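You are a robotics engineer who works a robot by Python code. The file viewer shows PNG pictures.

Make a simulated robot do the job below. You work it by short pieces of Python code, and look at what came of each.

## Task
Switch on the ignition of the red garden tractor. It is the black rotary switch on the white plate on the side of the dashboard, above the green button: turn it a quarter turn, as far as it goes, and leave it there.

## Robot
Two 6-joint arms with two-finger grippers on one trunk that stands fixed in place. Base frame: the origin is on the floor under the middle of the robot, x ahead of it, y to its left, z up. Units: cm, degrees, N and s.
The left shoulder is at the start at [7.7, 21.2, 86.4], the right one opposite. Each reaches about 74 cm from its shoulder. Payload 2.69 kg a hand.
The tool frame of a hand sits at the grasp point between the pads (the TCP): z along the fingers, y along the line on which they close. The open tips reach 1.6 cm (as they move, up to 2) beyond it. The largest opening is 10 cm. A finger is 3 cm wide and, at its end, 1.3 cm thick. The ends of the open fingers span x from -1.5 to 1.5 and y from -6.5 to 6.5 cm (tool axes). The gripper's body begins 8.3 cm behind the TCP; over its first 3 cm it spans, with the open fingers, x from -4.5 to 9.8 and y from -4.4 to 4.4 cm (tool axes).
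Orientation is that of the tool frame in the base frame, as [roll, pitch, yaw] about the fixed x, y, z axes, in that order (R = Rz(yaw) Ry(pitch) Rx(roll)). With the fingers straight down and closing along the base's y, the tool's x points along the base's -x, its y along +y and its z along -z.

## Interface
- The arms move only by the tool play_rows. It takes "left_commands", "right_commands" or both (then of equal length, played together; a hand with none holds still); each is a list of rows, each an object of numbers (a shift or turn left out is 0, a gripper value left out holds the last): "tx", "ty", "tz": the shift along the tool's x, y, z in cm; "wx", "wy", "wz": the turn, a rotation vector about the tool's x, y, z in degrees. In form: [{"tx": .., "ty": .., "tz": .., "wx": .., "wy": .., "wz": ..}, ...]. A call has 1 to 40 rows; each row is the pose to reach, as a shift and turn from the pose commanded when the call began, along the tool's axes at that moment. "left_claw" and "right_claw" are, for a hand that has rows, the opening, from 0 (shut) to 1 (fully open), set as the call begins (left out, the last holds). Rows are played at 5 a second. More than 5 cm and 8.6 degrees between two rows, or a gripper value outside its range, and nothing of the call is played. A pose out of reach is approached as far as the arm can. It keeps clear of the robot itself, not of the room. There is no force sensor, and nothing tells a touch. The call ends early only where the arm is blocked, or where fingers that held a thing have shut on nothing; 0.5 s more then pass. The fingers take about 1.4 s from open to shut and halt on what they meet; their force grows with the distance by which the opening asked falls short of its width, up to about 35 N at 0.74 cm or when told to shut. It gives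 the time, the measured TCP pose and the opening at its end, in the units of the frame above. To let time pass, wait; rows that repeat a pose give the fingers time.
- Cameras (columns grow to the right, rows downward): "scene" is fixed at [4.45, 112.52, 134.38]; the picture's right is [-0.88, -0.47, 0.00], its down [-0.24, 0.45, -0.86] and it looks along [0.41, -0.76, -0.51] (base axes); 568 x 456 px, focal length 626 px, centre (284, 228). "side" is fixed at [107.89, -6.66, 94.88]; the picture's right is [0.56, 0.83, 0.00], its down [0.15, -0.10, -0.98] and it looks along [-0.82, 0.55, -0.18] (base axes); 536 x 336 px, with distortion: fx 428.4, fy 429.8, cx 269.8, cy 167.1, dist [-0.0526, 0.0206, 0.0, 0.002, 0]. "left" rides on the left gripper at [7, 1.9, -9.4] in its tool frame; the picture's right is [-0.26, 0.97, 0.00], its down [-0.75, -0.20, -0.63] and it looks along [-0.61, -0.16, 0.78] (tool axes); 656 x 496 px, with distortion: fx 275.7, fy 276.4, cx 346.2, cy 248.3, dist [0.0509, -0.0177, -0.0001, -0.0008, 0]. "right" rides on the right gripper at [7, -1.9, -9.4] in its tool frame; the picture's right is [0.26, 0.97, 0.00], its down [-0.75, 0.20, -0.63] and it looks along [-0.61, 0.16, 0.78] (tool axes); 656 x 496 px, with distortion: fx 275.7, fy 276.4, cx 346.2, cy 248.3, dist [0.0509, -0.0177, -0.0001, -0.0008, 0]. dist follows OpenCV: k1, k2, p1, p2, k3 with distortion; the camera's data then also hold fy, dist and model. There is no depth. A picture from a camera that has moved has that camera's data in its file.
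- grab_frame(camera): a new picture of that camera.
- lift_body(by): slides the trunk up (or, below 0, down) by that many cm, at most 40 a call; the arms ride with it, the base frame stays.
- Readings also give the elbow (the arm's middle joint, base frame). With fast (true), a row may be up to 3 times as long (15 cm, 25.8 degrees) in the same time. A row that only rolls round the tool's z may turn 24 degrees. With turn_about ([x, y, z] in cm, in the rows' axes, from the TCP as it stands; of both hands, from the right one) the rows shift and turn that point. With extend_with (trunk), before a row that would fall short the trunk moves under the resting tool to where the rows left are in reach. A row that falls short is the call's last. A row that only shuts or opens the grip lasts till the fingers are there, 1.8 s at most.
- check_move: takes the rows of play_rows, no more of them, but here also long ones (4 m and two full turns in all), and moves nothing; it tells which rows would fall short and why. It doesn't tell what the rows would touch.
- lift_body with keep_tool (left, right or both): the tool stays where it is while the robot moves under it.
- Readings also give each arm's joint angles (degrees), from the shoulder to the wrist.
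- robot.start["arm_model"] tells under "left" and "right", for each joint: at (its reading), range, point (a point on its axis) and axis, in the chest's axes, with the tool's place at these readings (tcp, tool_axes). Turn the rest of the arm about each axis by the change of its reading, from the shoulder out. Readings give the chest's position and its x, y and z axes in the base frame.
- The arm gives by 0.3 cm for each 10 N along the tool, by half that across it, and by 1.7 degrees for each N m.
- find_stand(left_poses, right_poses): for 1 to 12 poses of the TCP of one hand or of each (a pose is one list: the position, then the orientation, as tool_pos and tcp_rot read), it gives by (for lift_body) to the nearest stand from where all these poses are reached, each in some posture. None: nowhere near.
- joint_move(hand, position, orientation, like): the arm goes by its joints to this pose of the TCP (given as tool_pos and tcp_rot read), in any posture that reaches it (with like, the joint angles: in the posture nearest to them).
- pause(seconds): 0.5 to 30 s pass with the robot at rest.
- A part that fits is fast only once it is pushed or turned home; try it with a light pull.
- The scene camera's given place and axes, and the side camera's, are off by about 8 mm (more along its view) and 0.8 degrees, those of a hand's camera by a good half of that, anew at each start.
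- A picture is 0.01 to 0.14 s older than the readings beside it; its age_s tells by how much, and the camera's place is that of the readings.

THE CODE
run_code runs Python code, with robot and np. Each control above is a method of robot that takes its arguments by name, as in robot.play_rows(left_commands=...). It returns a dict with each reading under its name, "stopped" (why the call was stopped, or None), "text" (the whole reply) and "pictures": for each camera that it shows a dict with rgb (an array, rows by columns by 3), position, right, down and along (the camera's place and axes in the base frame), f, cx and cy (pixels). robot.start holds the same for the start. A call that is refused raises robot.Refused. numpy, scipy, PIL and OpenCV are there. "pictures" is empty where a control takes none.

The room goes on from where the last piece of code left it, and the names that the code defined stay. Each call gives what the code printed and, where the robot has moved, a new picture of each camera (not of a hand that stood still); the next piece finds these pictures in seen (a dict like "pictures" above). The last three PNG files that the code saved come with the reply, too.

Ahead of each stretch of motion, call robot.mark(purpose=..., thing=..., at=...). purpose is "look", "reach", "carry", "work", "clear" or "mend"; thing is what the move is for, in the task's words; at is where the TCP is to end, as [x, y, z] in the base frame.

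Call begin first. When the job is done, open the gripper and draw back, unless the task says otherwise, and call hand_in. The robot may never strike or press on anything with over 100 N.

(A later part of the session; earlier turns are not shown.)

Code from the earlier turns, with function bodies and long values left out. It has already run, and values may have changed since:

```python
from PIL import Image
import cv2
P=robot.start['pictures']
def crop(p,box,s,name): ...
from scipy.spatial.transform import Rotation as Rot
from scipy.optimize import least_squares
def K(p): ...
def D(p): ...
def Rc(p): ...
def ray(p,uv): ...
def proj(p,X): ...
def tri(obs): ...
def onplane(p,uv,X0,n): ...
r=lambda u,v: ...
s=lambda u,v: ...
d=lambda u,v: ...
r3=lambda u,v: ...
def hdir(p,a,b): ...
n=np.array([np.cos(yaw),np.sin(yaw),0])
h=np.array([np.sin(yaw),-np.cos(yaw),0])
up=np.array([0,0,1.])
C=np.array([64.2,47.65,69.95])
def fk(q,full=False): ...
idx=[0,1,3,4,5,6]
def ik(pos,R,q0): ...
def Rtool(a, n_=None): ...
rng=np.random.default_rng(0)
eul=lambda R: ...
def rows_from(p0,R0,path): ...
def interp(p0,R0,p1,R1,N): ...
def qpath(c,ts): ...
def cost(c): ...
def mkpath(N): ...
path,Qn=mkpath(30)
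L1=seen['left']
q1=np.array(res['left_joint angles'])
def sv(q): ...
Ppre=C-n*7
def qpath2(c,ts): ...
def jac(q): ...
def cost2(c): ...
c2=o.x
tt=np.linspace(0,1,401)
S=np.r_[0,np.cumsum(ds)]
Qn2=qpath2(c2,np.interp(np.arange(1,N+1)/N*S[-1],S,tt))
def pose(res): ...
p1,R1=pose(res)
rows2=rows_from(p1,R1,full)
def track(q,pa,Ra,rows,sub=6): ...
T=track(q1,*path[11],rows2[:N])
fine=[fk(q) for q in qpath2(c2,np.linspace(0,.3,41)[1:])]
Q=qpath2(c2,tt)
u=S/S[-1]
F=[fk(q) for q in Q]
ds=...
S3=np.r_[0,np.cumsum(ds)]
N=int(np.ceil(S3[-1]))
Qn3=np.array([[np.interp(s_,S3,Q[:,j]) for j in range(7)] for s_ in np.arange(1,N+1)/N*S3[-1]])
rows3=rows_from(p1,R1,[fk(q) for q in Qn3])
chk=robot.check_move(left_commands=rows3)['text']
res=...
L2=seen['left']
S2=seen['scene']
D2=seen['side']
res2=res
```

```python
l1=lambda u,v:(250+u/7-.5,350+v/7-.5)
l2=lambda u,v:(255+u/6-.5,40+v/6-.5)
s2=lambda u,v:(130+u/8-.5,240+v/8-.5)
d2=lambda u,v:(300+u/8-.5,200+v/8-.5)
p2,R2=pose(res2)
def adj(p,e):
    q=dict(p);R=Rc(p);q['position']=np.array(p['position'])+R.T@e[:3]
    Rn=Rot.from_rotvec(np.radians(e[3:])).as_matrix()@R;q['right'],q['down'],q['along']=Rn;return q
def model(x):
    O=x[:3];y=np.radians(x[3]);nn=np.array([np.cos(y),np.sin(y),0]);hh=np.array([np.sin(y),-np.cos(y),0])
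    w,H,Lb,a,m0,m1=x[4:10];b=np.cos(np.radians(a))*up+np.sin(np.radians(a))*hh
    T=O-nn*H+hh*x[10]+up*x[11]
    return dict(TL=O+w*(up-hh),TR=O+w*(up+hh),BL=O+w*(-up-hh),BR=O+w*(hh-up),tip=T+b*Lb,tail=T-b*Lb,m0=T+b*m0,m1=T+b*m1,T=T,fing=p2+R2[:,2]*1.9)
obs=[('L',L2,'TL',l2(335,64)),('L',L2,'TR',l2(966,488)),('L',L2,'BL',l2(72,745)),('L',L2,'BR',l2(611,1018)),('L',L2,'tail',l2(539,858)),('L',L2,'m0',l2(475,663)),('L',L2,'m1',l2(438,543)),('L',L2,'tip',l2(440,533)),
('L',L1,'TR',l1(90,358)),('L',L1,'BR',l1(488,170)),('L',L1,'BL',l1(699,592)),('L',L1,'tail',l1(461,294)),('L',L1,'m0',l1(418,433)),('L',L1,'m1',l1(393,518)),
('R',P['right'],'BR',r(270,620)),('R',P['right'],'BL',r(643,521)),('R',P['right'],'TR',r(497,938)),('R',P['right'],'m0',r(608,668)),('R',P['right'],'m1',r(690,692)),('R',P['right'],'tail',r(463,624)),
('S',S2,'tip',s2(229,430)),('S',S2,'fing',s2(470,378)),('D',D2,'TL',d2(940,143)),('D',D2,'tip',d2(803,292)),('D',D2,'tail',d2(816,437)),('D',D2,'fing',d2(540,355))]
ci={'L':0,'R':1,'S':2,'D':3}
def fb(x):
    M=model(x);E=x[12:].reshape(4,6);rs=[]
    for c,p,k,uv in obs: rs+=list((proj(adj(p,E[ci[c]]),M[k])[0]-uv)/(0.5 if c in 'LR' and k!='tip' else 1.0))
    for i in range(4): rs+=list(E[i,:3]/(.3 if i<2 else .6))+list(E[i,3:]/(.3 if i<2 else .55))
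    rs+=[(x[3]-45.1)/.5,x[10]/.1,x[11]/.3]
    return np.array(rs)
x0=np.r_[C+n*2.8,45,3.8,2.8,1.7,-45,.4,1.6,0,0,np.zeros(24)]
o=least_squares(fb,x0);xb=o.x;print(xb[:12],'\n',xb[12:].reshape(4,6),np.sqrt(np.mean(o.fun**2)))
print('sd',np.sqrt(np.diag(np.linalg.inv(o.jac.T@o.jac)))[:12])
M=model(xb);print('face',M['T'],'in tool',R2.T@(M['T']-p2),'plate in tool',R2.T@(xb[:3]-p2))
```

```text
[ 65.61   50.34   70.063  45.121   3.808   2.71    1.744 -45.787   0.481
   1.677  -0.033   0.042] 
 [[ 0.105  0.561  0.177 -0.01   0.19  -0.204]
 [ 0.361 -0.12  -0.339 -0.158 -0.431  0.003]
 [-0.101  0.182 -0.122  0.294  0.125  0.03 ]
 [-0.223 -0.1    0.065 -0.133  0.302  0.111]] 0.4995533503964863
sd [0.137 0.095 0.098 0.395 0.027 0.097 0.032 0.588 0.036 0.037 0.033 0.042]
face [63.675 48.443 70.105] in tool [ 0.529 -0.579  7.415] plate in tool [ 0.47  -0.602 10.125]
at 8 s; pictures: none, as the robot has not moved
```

```python
T=M['T']+R2[:,1]*0.05
G=T-n*0.3; RG=Rtool(-45.3)
pth=[]
for f,g in ((.25,.45),(.52,.85),(.76,1),(.92,1),(1,1)):
    dl=G-p2;al=(dl@n)*n
    pth.append((p2+al*f+(dl-al)*g,R2@Rot.from_rotvec(Rot.from_matrix(R2.T@RG).as_rotvec()*g).as_matrix()))
robot.mark(purpose="reach",thing="black rotary ignition switch",at=[float(x) for x in G])
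res=robot.play_rows(left_commands=rows_from(p2,R2,pth));print(res['text']);print(G,eul(RG))
L3=robot.grab_frame(camera='left')['pictures']['left'];S3_=robot.grab_frame(camera='scene')['pictures']['scene'];D3=robot.grab_frame(camera='side')['pictures']['side']
crop(L3,(225,70,475,320),4,'l.png');crop(S3_,(130,250,230,350),9,'s.png');crop(D3,(340,200,440,290),9,'d.png')
```

```text
t: 9.4
left_tool_pos: [63.53, 48.22, 70.01]
left_tcp_rot: [90.4, -44.8, 134.9]
left_opening: 4.01
left_joint angles: [32.9, 24.1, 0.0, 58.0, -64.3, -42.1, -48.4]
left_elbow: [25.81, 31.24, 66.26]
right_tool_pos: [49.63, 9.43, 80.96]
right_tcp_rot: [179.9, -0.1, -180.0]
right_opening: 9.98
right_joint angles: [104.0, -6.0, 0.0, 21.1, -156.4, 115.1, -145.3]
right_elbow: [33.95, -6.93, 93.88]
left joints allow a turn about the tool's z of: [120.0, -220.0]
trunk travel left (down, up): [-42.1, 51.9]
chest position: [0.06, -0.0, 86.28]
chest axes: [[1.0, 0.0, -0.0003], [0.0, 1.0, -0.0002], [0.0003, 0.0002, 1.0]]
[63.488 48.205 70.14 ] [ 90.  -44.7 135.1]
at 9 s; pictures: scene, left, side, l.png, s.png, d.png
```

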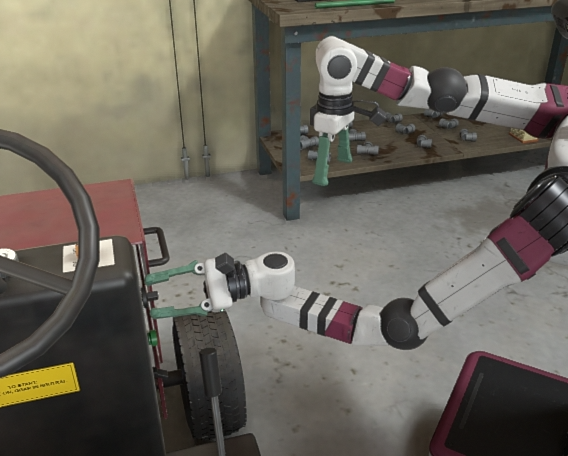

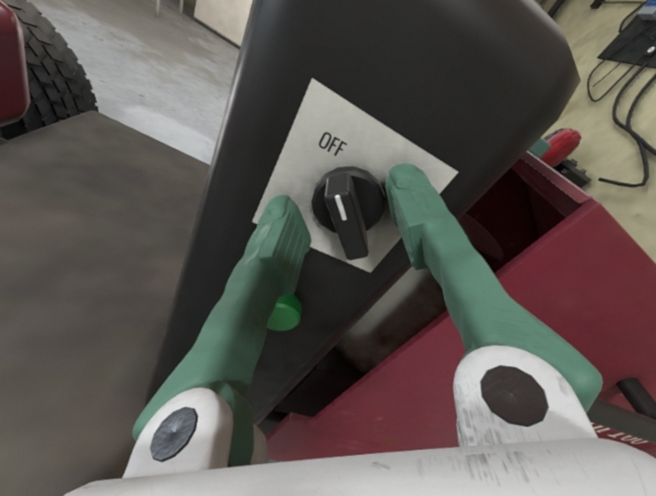

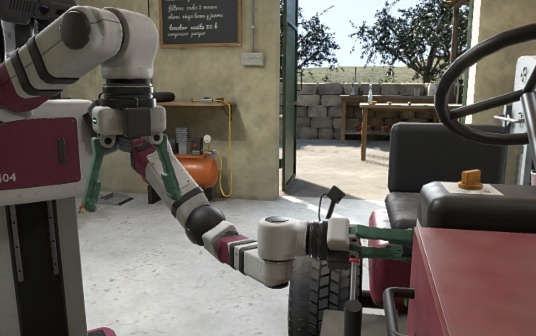

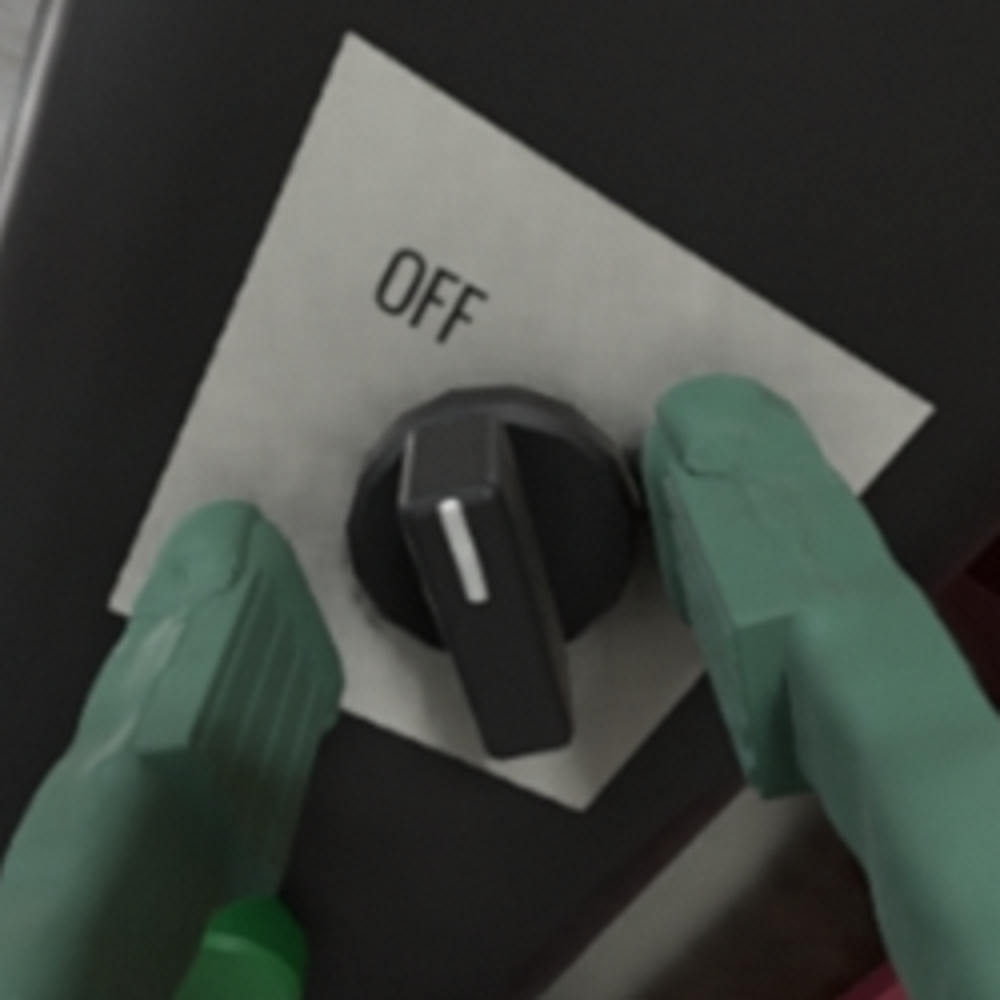

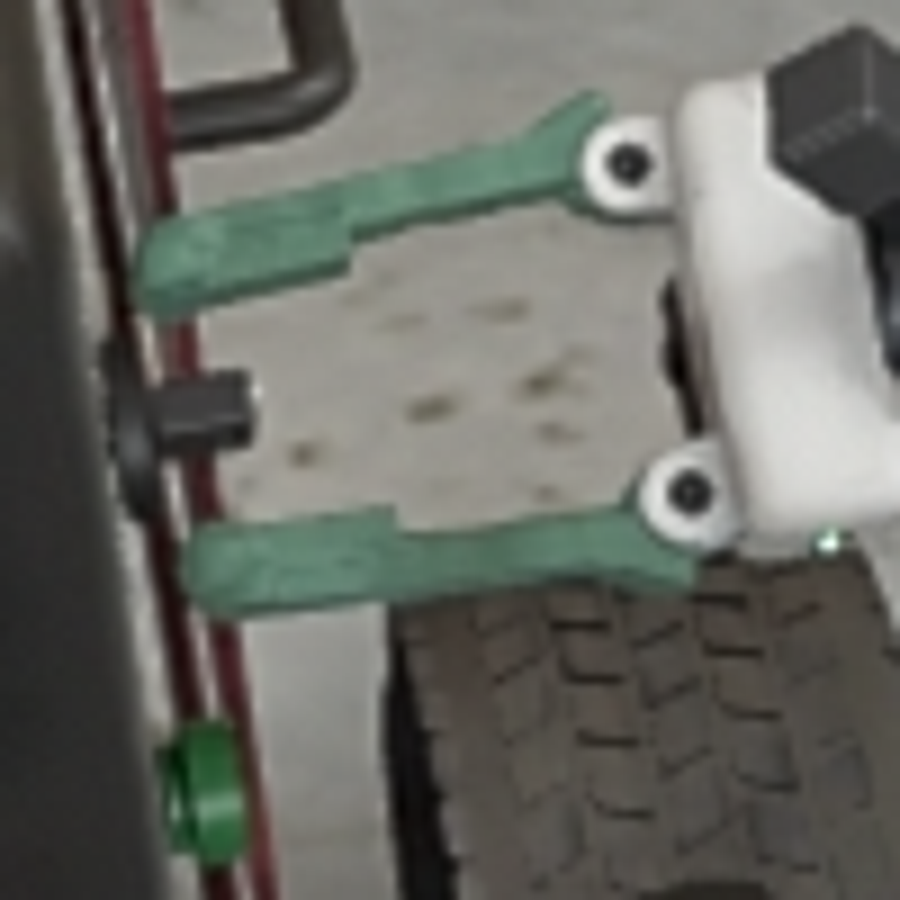

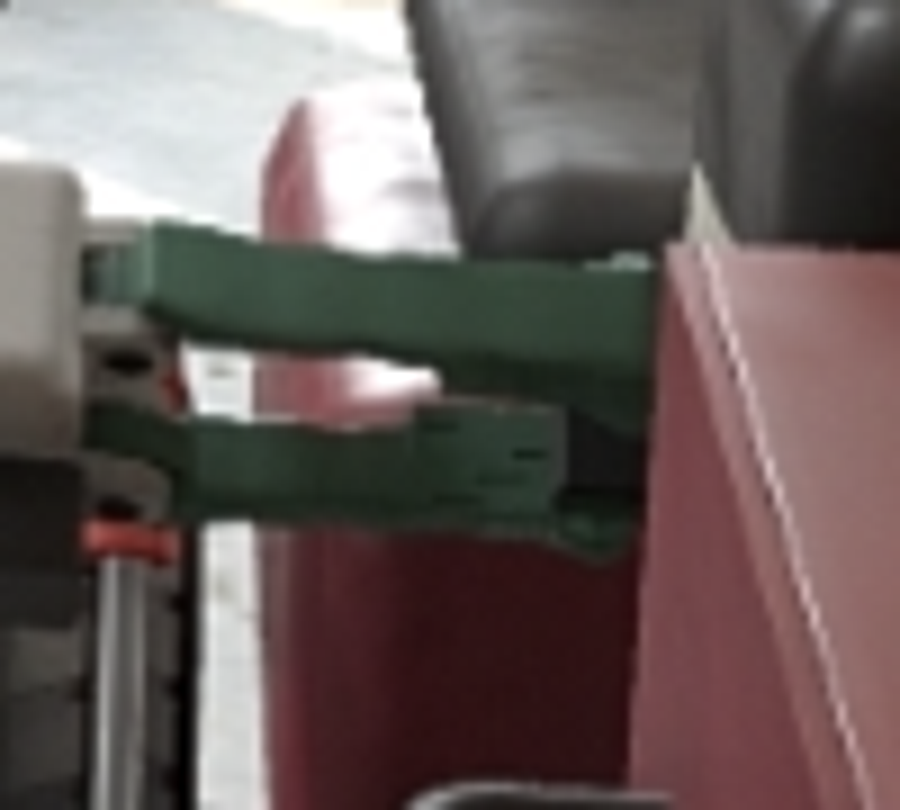

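```python
robot.mark(purpose="work",thing="black rotary ignition switch",at=[float(x) for x in G])
res=robot.play_rows(left_commands=[{'tz':0}],left_claw=0.0);print(res['text'])
L4=robot.grab_frame(camera='left')['pictures']['left'];crop(L4,(225,70,475,320),4,'l0.png')
if 0.5<res['left_opening']<1.9 and res['stopped'] is None:
    res=robot.play_rows(left_commands=[{'wz':float(a)} for a in (5,13,21,29,37,45,53,61,69,77,83,88,91,92.5)]);print(res['text'])
    L5=robot.grab_frame(camera='left')['pictures']['left'];crop(L5,(225,70,475,320),4,'l.png')
    S5=robot.grab_frame(camera='scene')['pictures']['scene'];crop(S5,(130,250,230,350),9,'s.png')
```

```text
t: 10.7
left_tool_pos: [63.64, 48.33, 69.94]
left_tcp_rot: [90.4, -44.8, 134.9]
left_opening: 1.08
left_joint angles: [33.0, 24.2, 0.0, 58.0, -64.1, -42.1, -48.5]
left_elbow: [25.68, 31.01, 66.13]
right_tool_pos: [49.63, 9.42, 80.97]
right_tcp_rot: [179.9, -0.1, -180.0]
right_opening: 9.98
right_joint angles: [104.0, -6.0, 0.0, 21.0, -156.4, 115.1, -145.3]
right_elbow: [33.95, -6.93, 93.88]
left joints allow a turn about the tool's z of: [120.0, -220.0]
trunk travel left (down, up): [-42.1, 51.9]
chest position: [0.06, -0.01, 86.28]
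chest axes: [[1.0, -0.0001, -0.0002], [0.0001, 1.0, -0.0001], [0.0002, 0.0001, 1.0]]
t: 13.8
left_tool_pos: [63.87, 48.24, 70.19]
left_tcp_rot: [-90.0, -44.0, -44.8]
left_opening: 1.12
left_joint angles: [33.2, 24.1, 0.0, 57.6, -64.7, -41.9, -139.0]
left_elbow: [25.89, 31.05, 66.06]
right_tool_pos: [49.69, 9.5, 81.0]
right_tcp_rot: [179.9, -0.1, -180.0]
right_opening: 9.98
right_joint angles: [104.1, -6.0, 0.0, 21.0, -156.4, 115.0, -145.3]
right_elbow: [33.95, -6.93, 93.88]
left joints allow a turn about the tool's z of: [30.0, -310.0]
trunk travel left (down, up): [-42.1, 51.9]
chest position: [0.08, -0.04, 86.28]
chest axes: [[1.0, -0.0005, -0.0005], [0.0005, 1.0, 0.0003], [0.0005, -0.0003, 1.0]]
at 14 s; pictures: scene, left, side, l0.png, l.png, s.png
```

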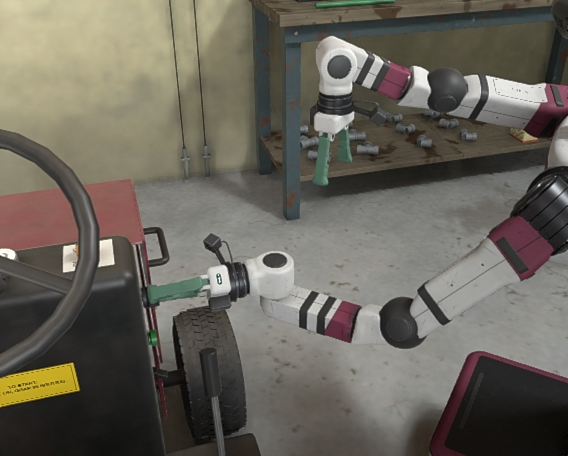

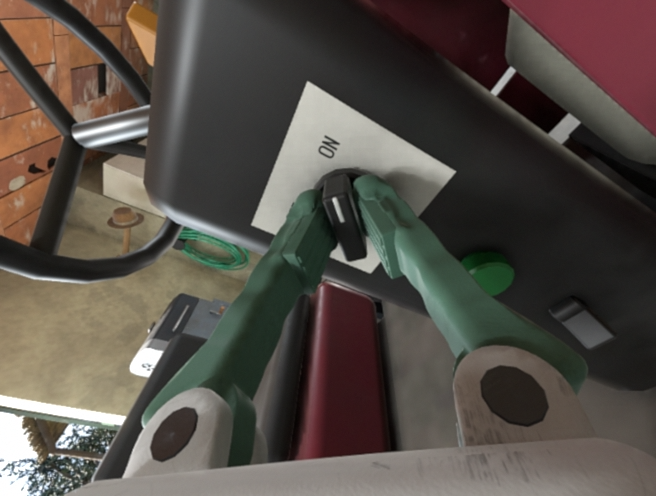

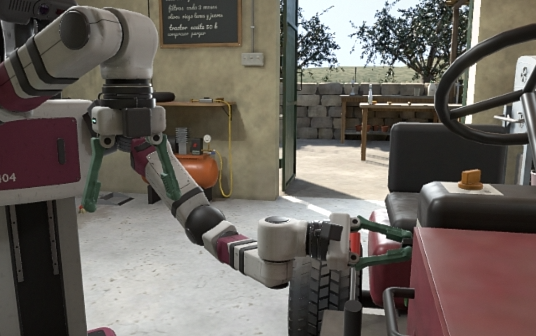

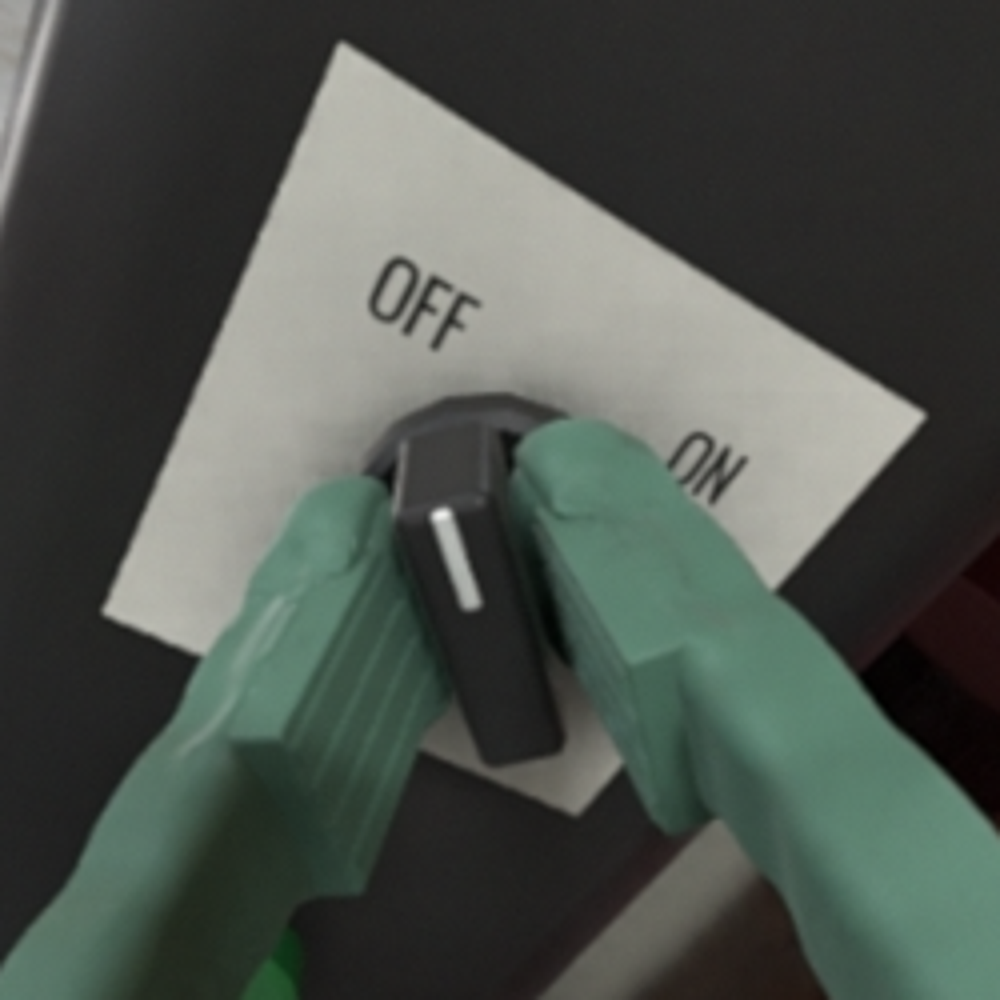

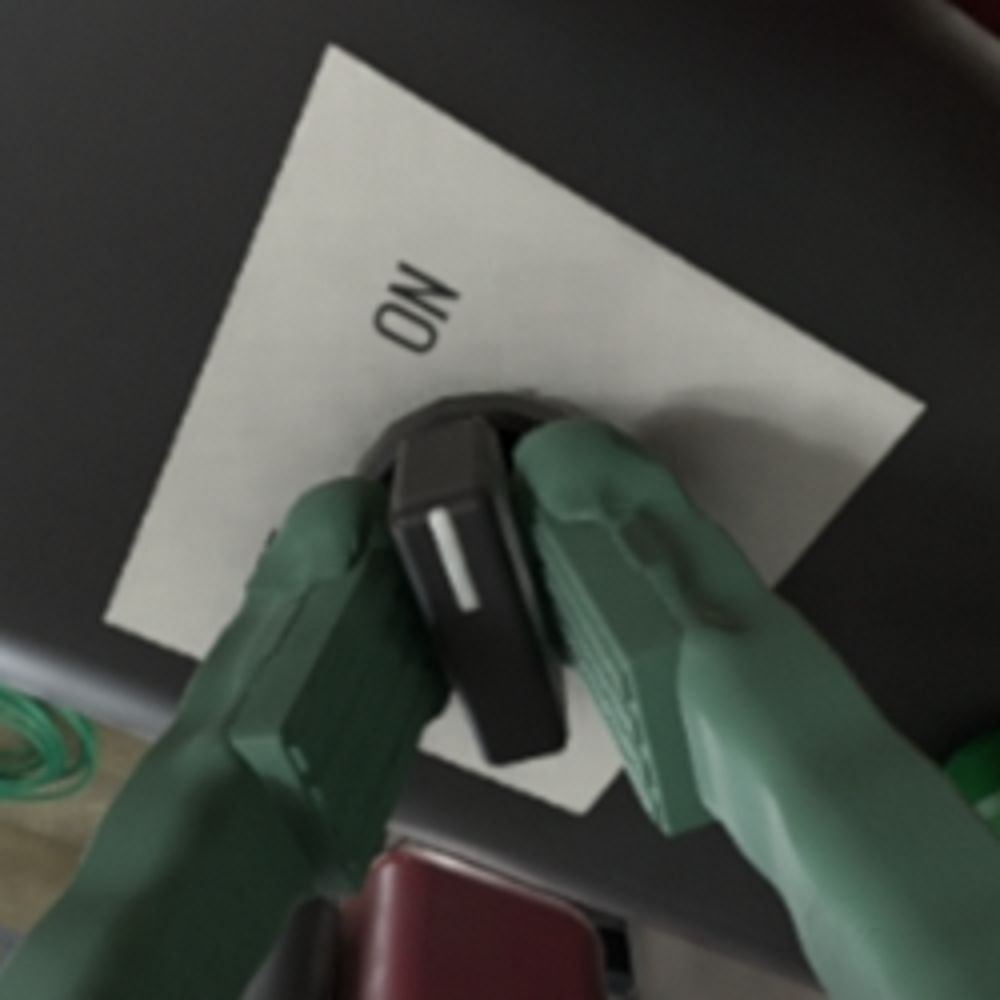

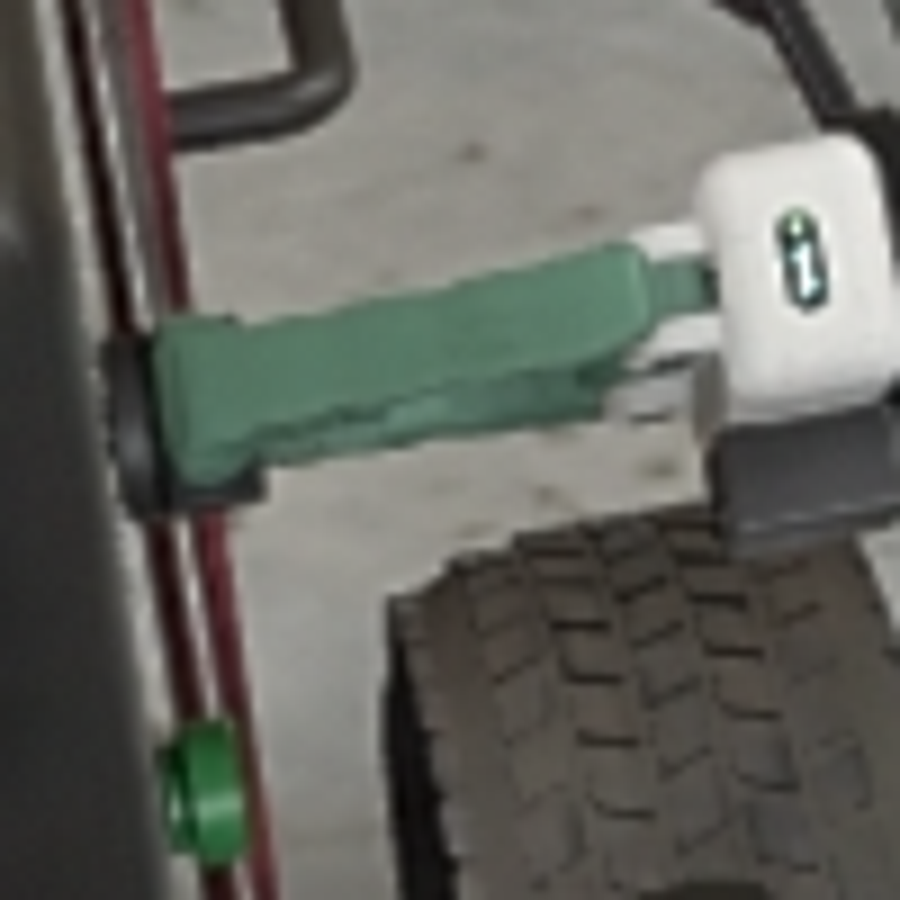

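```python
robot.mark(purpose="clear",thing="black rotary ignition switch",at=[float(x) for x in G-n*12])
res=robot.play_rows(left_commands=[{'tz':0}],left_claw=0.4);print(res['left_opening'],res['left_tcp_rot'],res['stopped'])
if res['left_opening']>3:
    res=robot.play_rows(left_commands=[{'tz':-z} for z in (1.2,3.5,6.5,9.2,11.2,12.0)],left_claw=1.0);print(res['text'])
L6=robot.grab_frame(camera='left')['pictures']['left'];crop(L6,(265,50,405,190),7,'l.png')
R6=robot.grab_frame(camera='right')['pictures']['right'];crop(R6,(516,230,656,410),6,'r.png')
def rect(p,e,name):
    p=adj(p,e);g=np.linspace(-4.5,4.5,450);U,V=np.meshgrid(g,-g)
    X=M['T']+U.reshape(-1,1)*h+V.reshape(-1,1)*up;uv=proj(p,X).reshape(450,450,2).astype(np.float32)
    im=cv2.remap(np.asarray(p['rgb']).astype(np.uint8),uv[...,0],uv[...,1],cv2.INTER_CUBIC)
    for a,b in (((0,0),(449,449)),((0,449),(449,0))): cv2.line(im,a,b,(255,0,0),1)
    return im
E=xb[12:].reshape(4,6)
Image.fromarray(np.hstack([rect(L2,E[0],''),rect(L6,E[0],'')])).save('cmp.png')
```

```text
4.05 [-90.4, -42.9, -44.8] None
t: 16.8
left_tool_pos: [55.03, 39.97, 70.06]
left_tcp_rot: [-90.3, -42.5, -44.7]
left_opening: 10.0
left_joint angles: [17.8, 10.0, 0.0, 91.0, -64.5, -53.0, -160.5]
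left_elbow: [19.19, 25.35, 59.99]
right_tool_pos: [49.74, 9.51, 81.02]
right_tcp_rot: [-180.0, -0.1, -180.0]
right_opening: 9.98
right_joint angles: [104.1, -6.1, 0.0, 20.9, -156.4, 115.0, -145.3]
right_elbow: [33.97, -7.02, 93.95]
left joints allow a turn about the tool's z of: [10.0, -330.0]
trunk travel left (down, up): [-42.1, 51.9]
chest position: [0.06, -0.0, 86.28]
chest axes: [[1.0, 0.0, -0.0002], [0.0, 1.0, -0.0002], [0.0002, 0.0002, 1.0]]
at 17 s; pictures: scene, left, side, l.png, r.png, cmp.png
```

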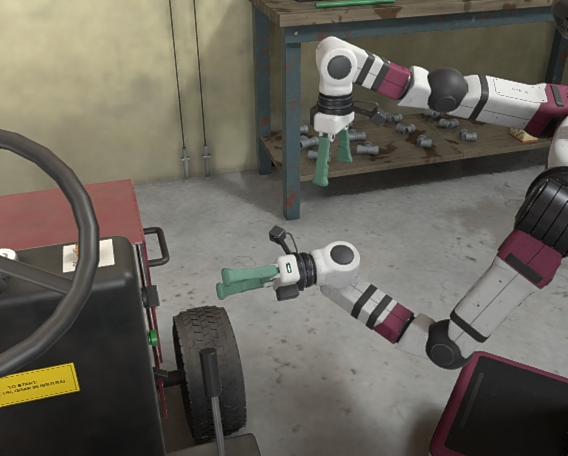

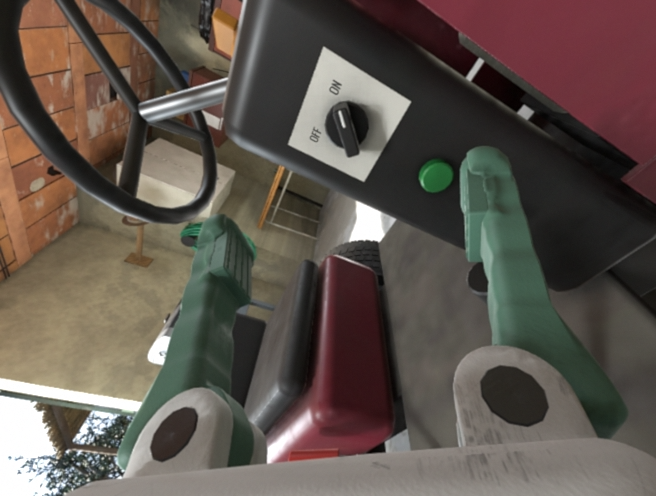

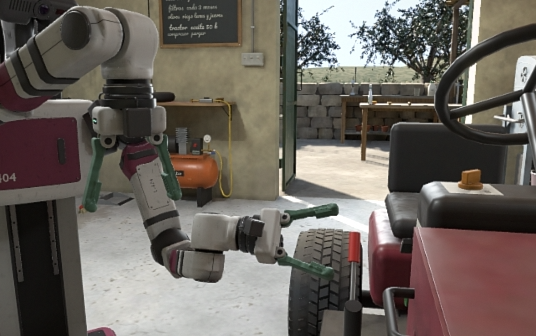

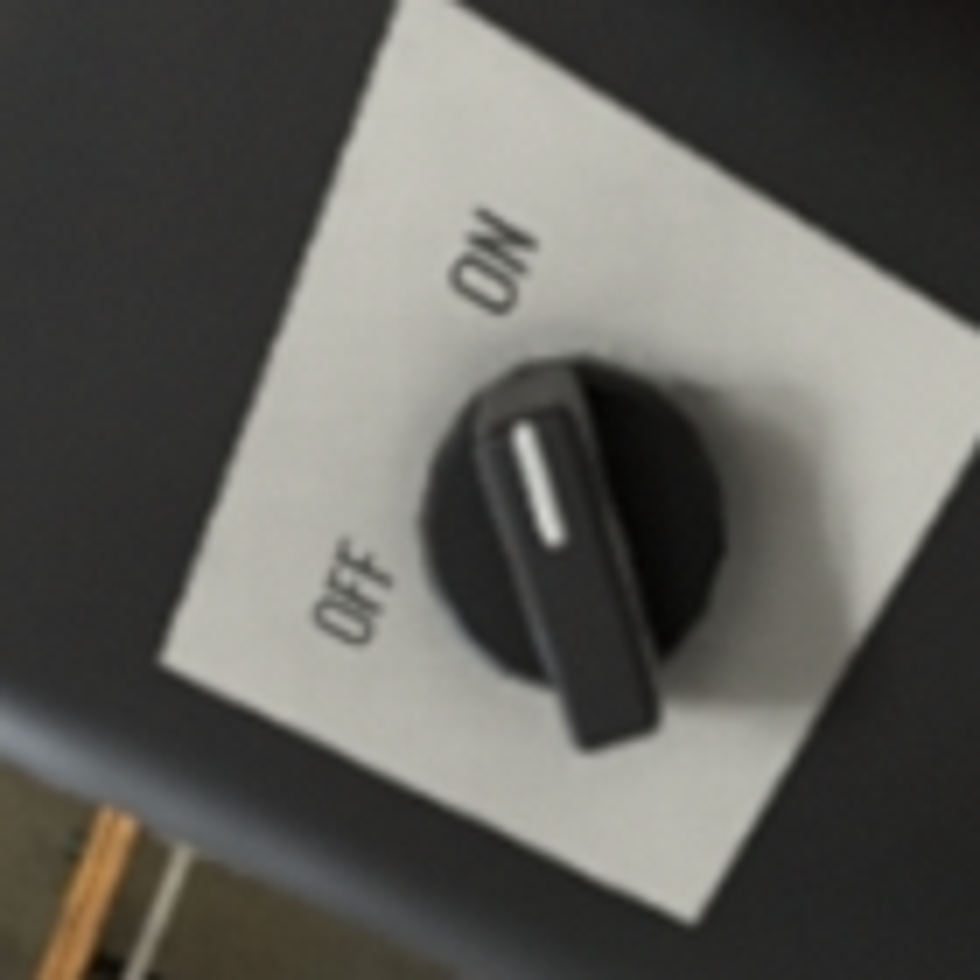

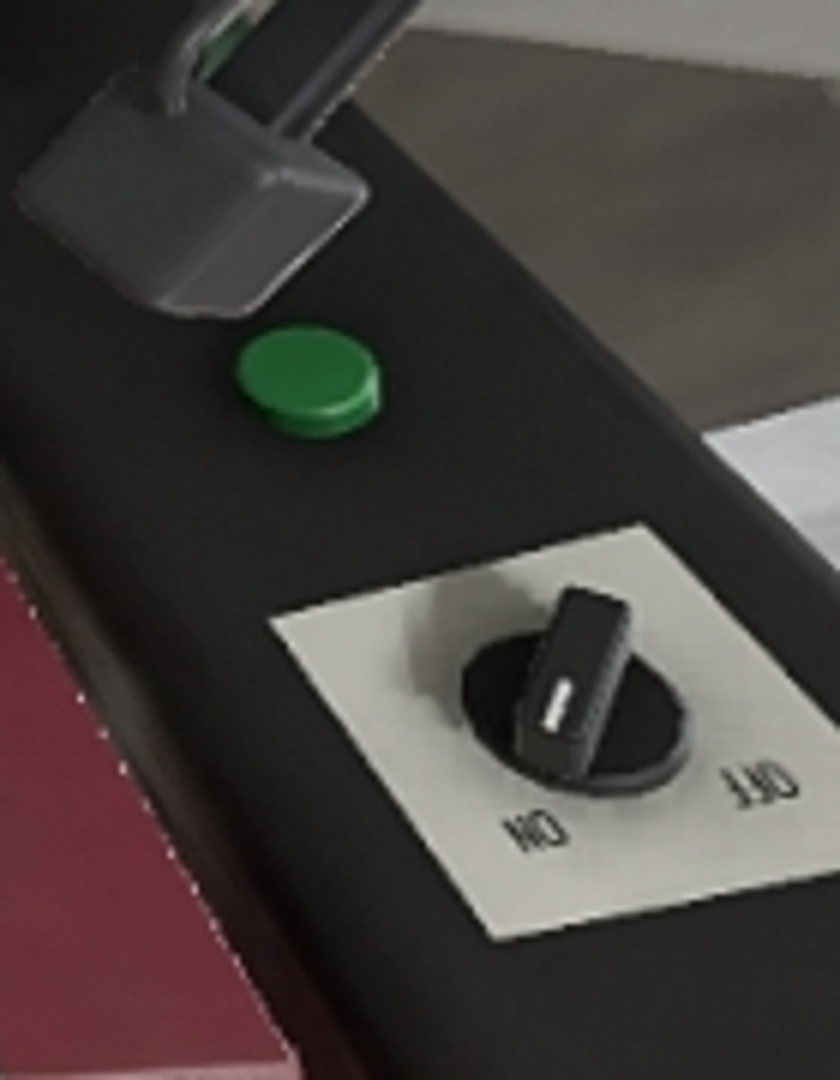

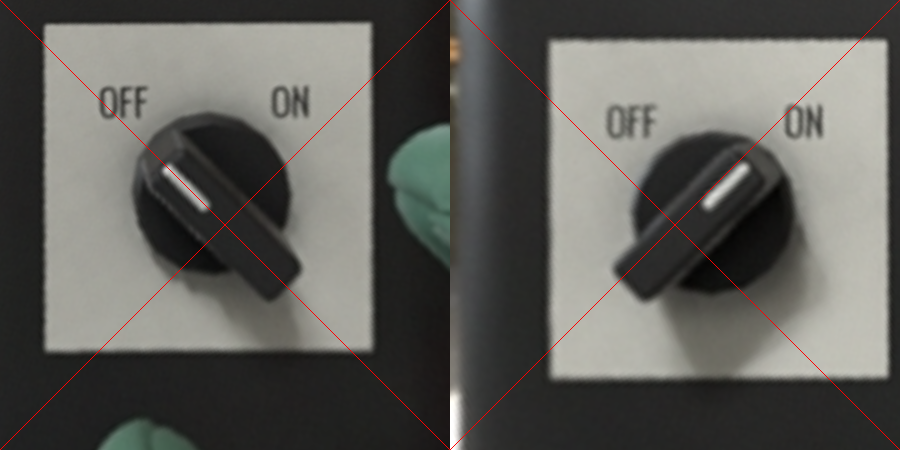

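Request:
hand_in()

```text
Handed in.
```

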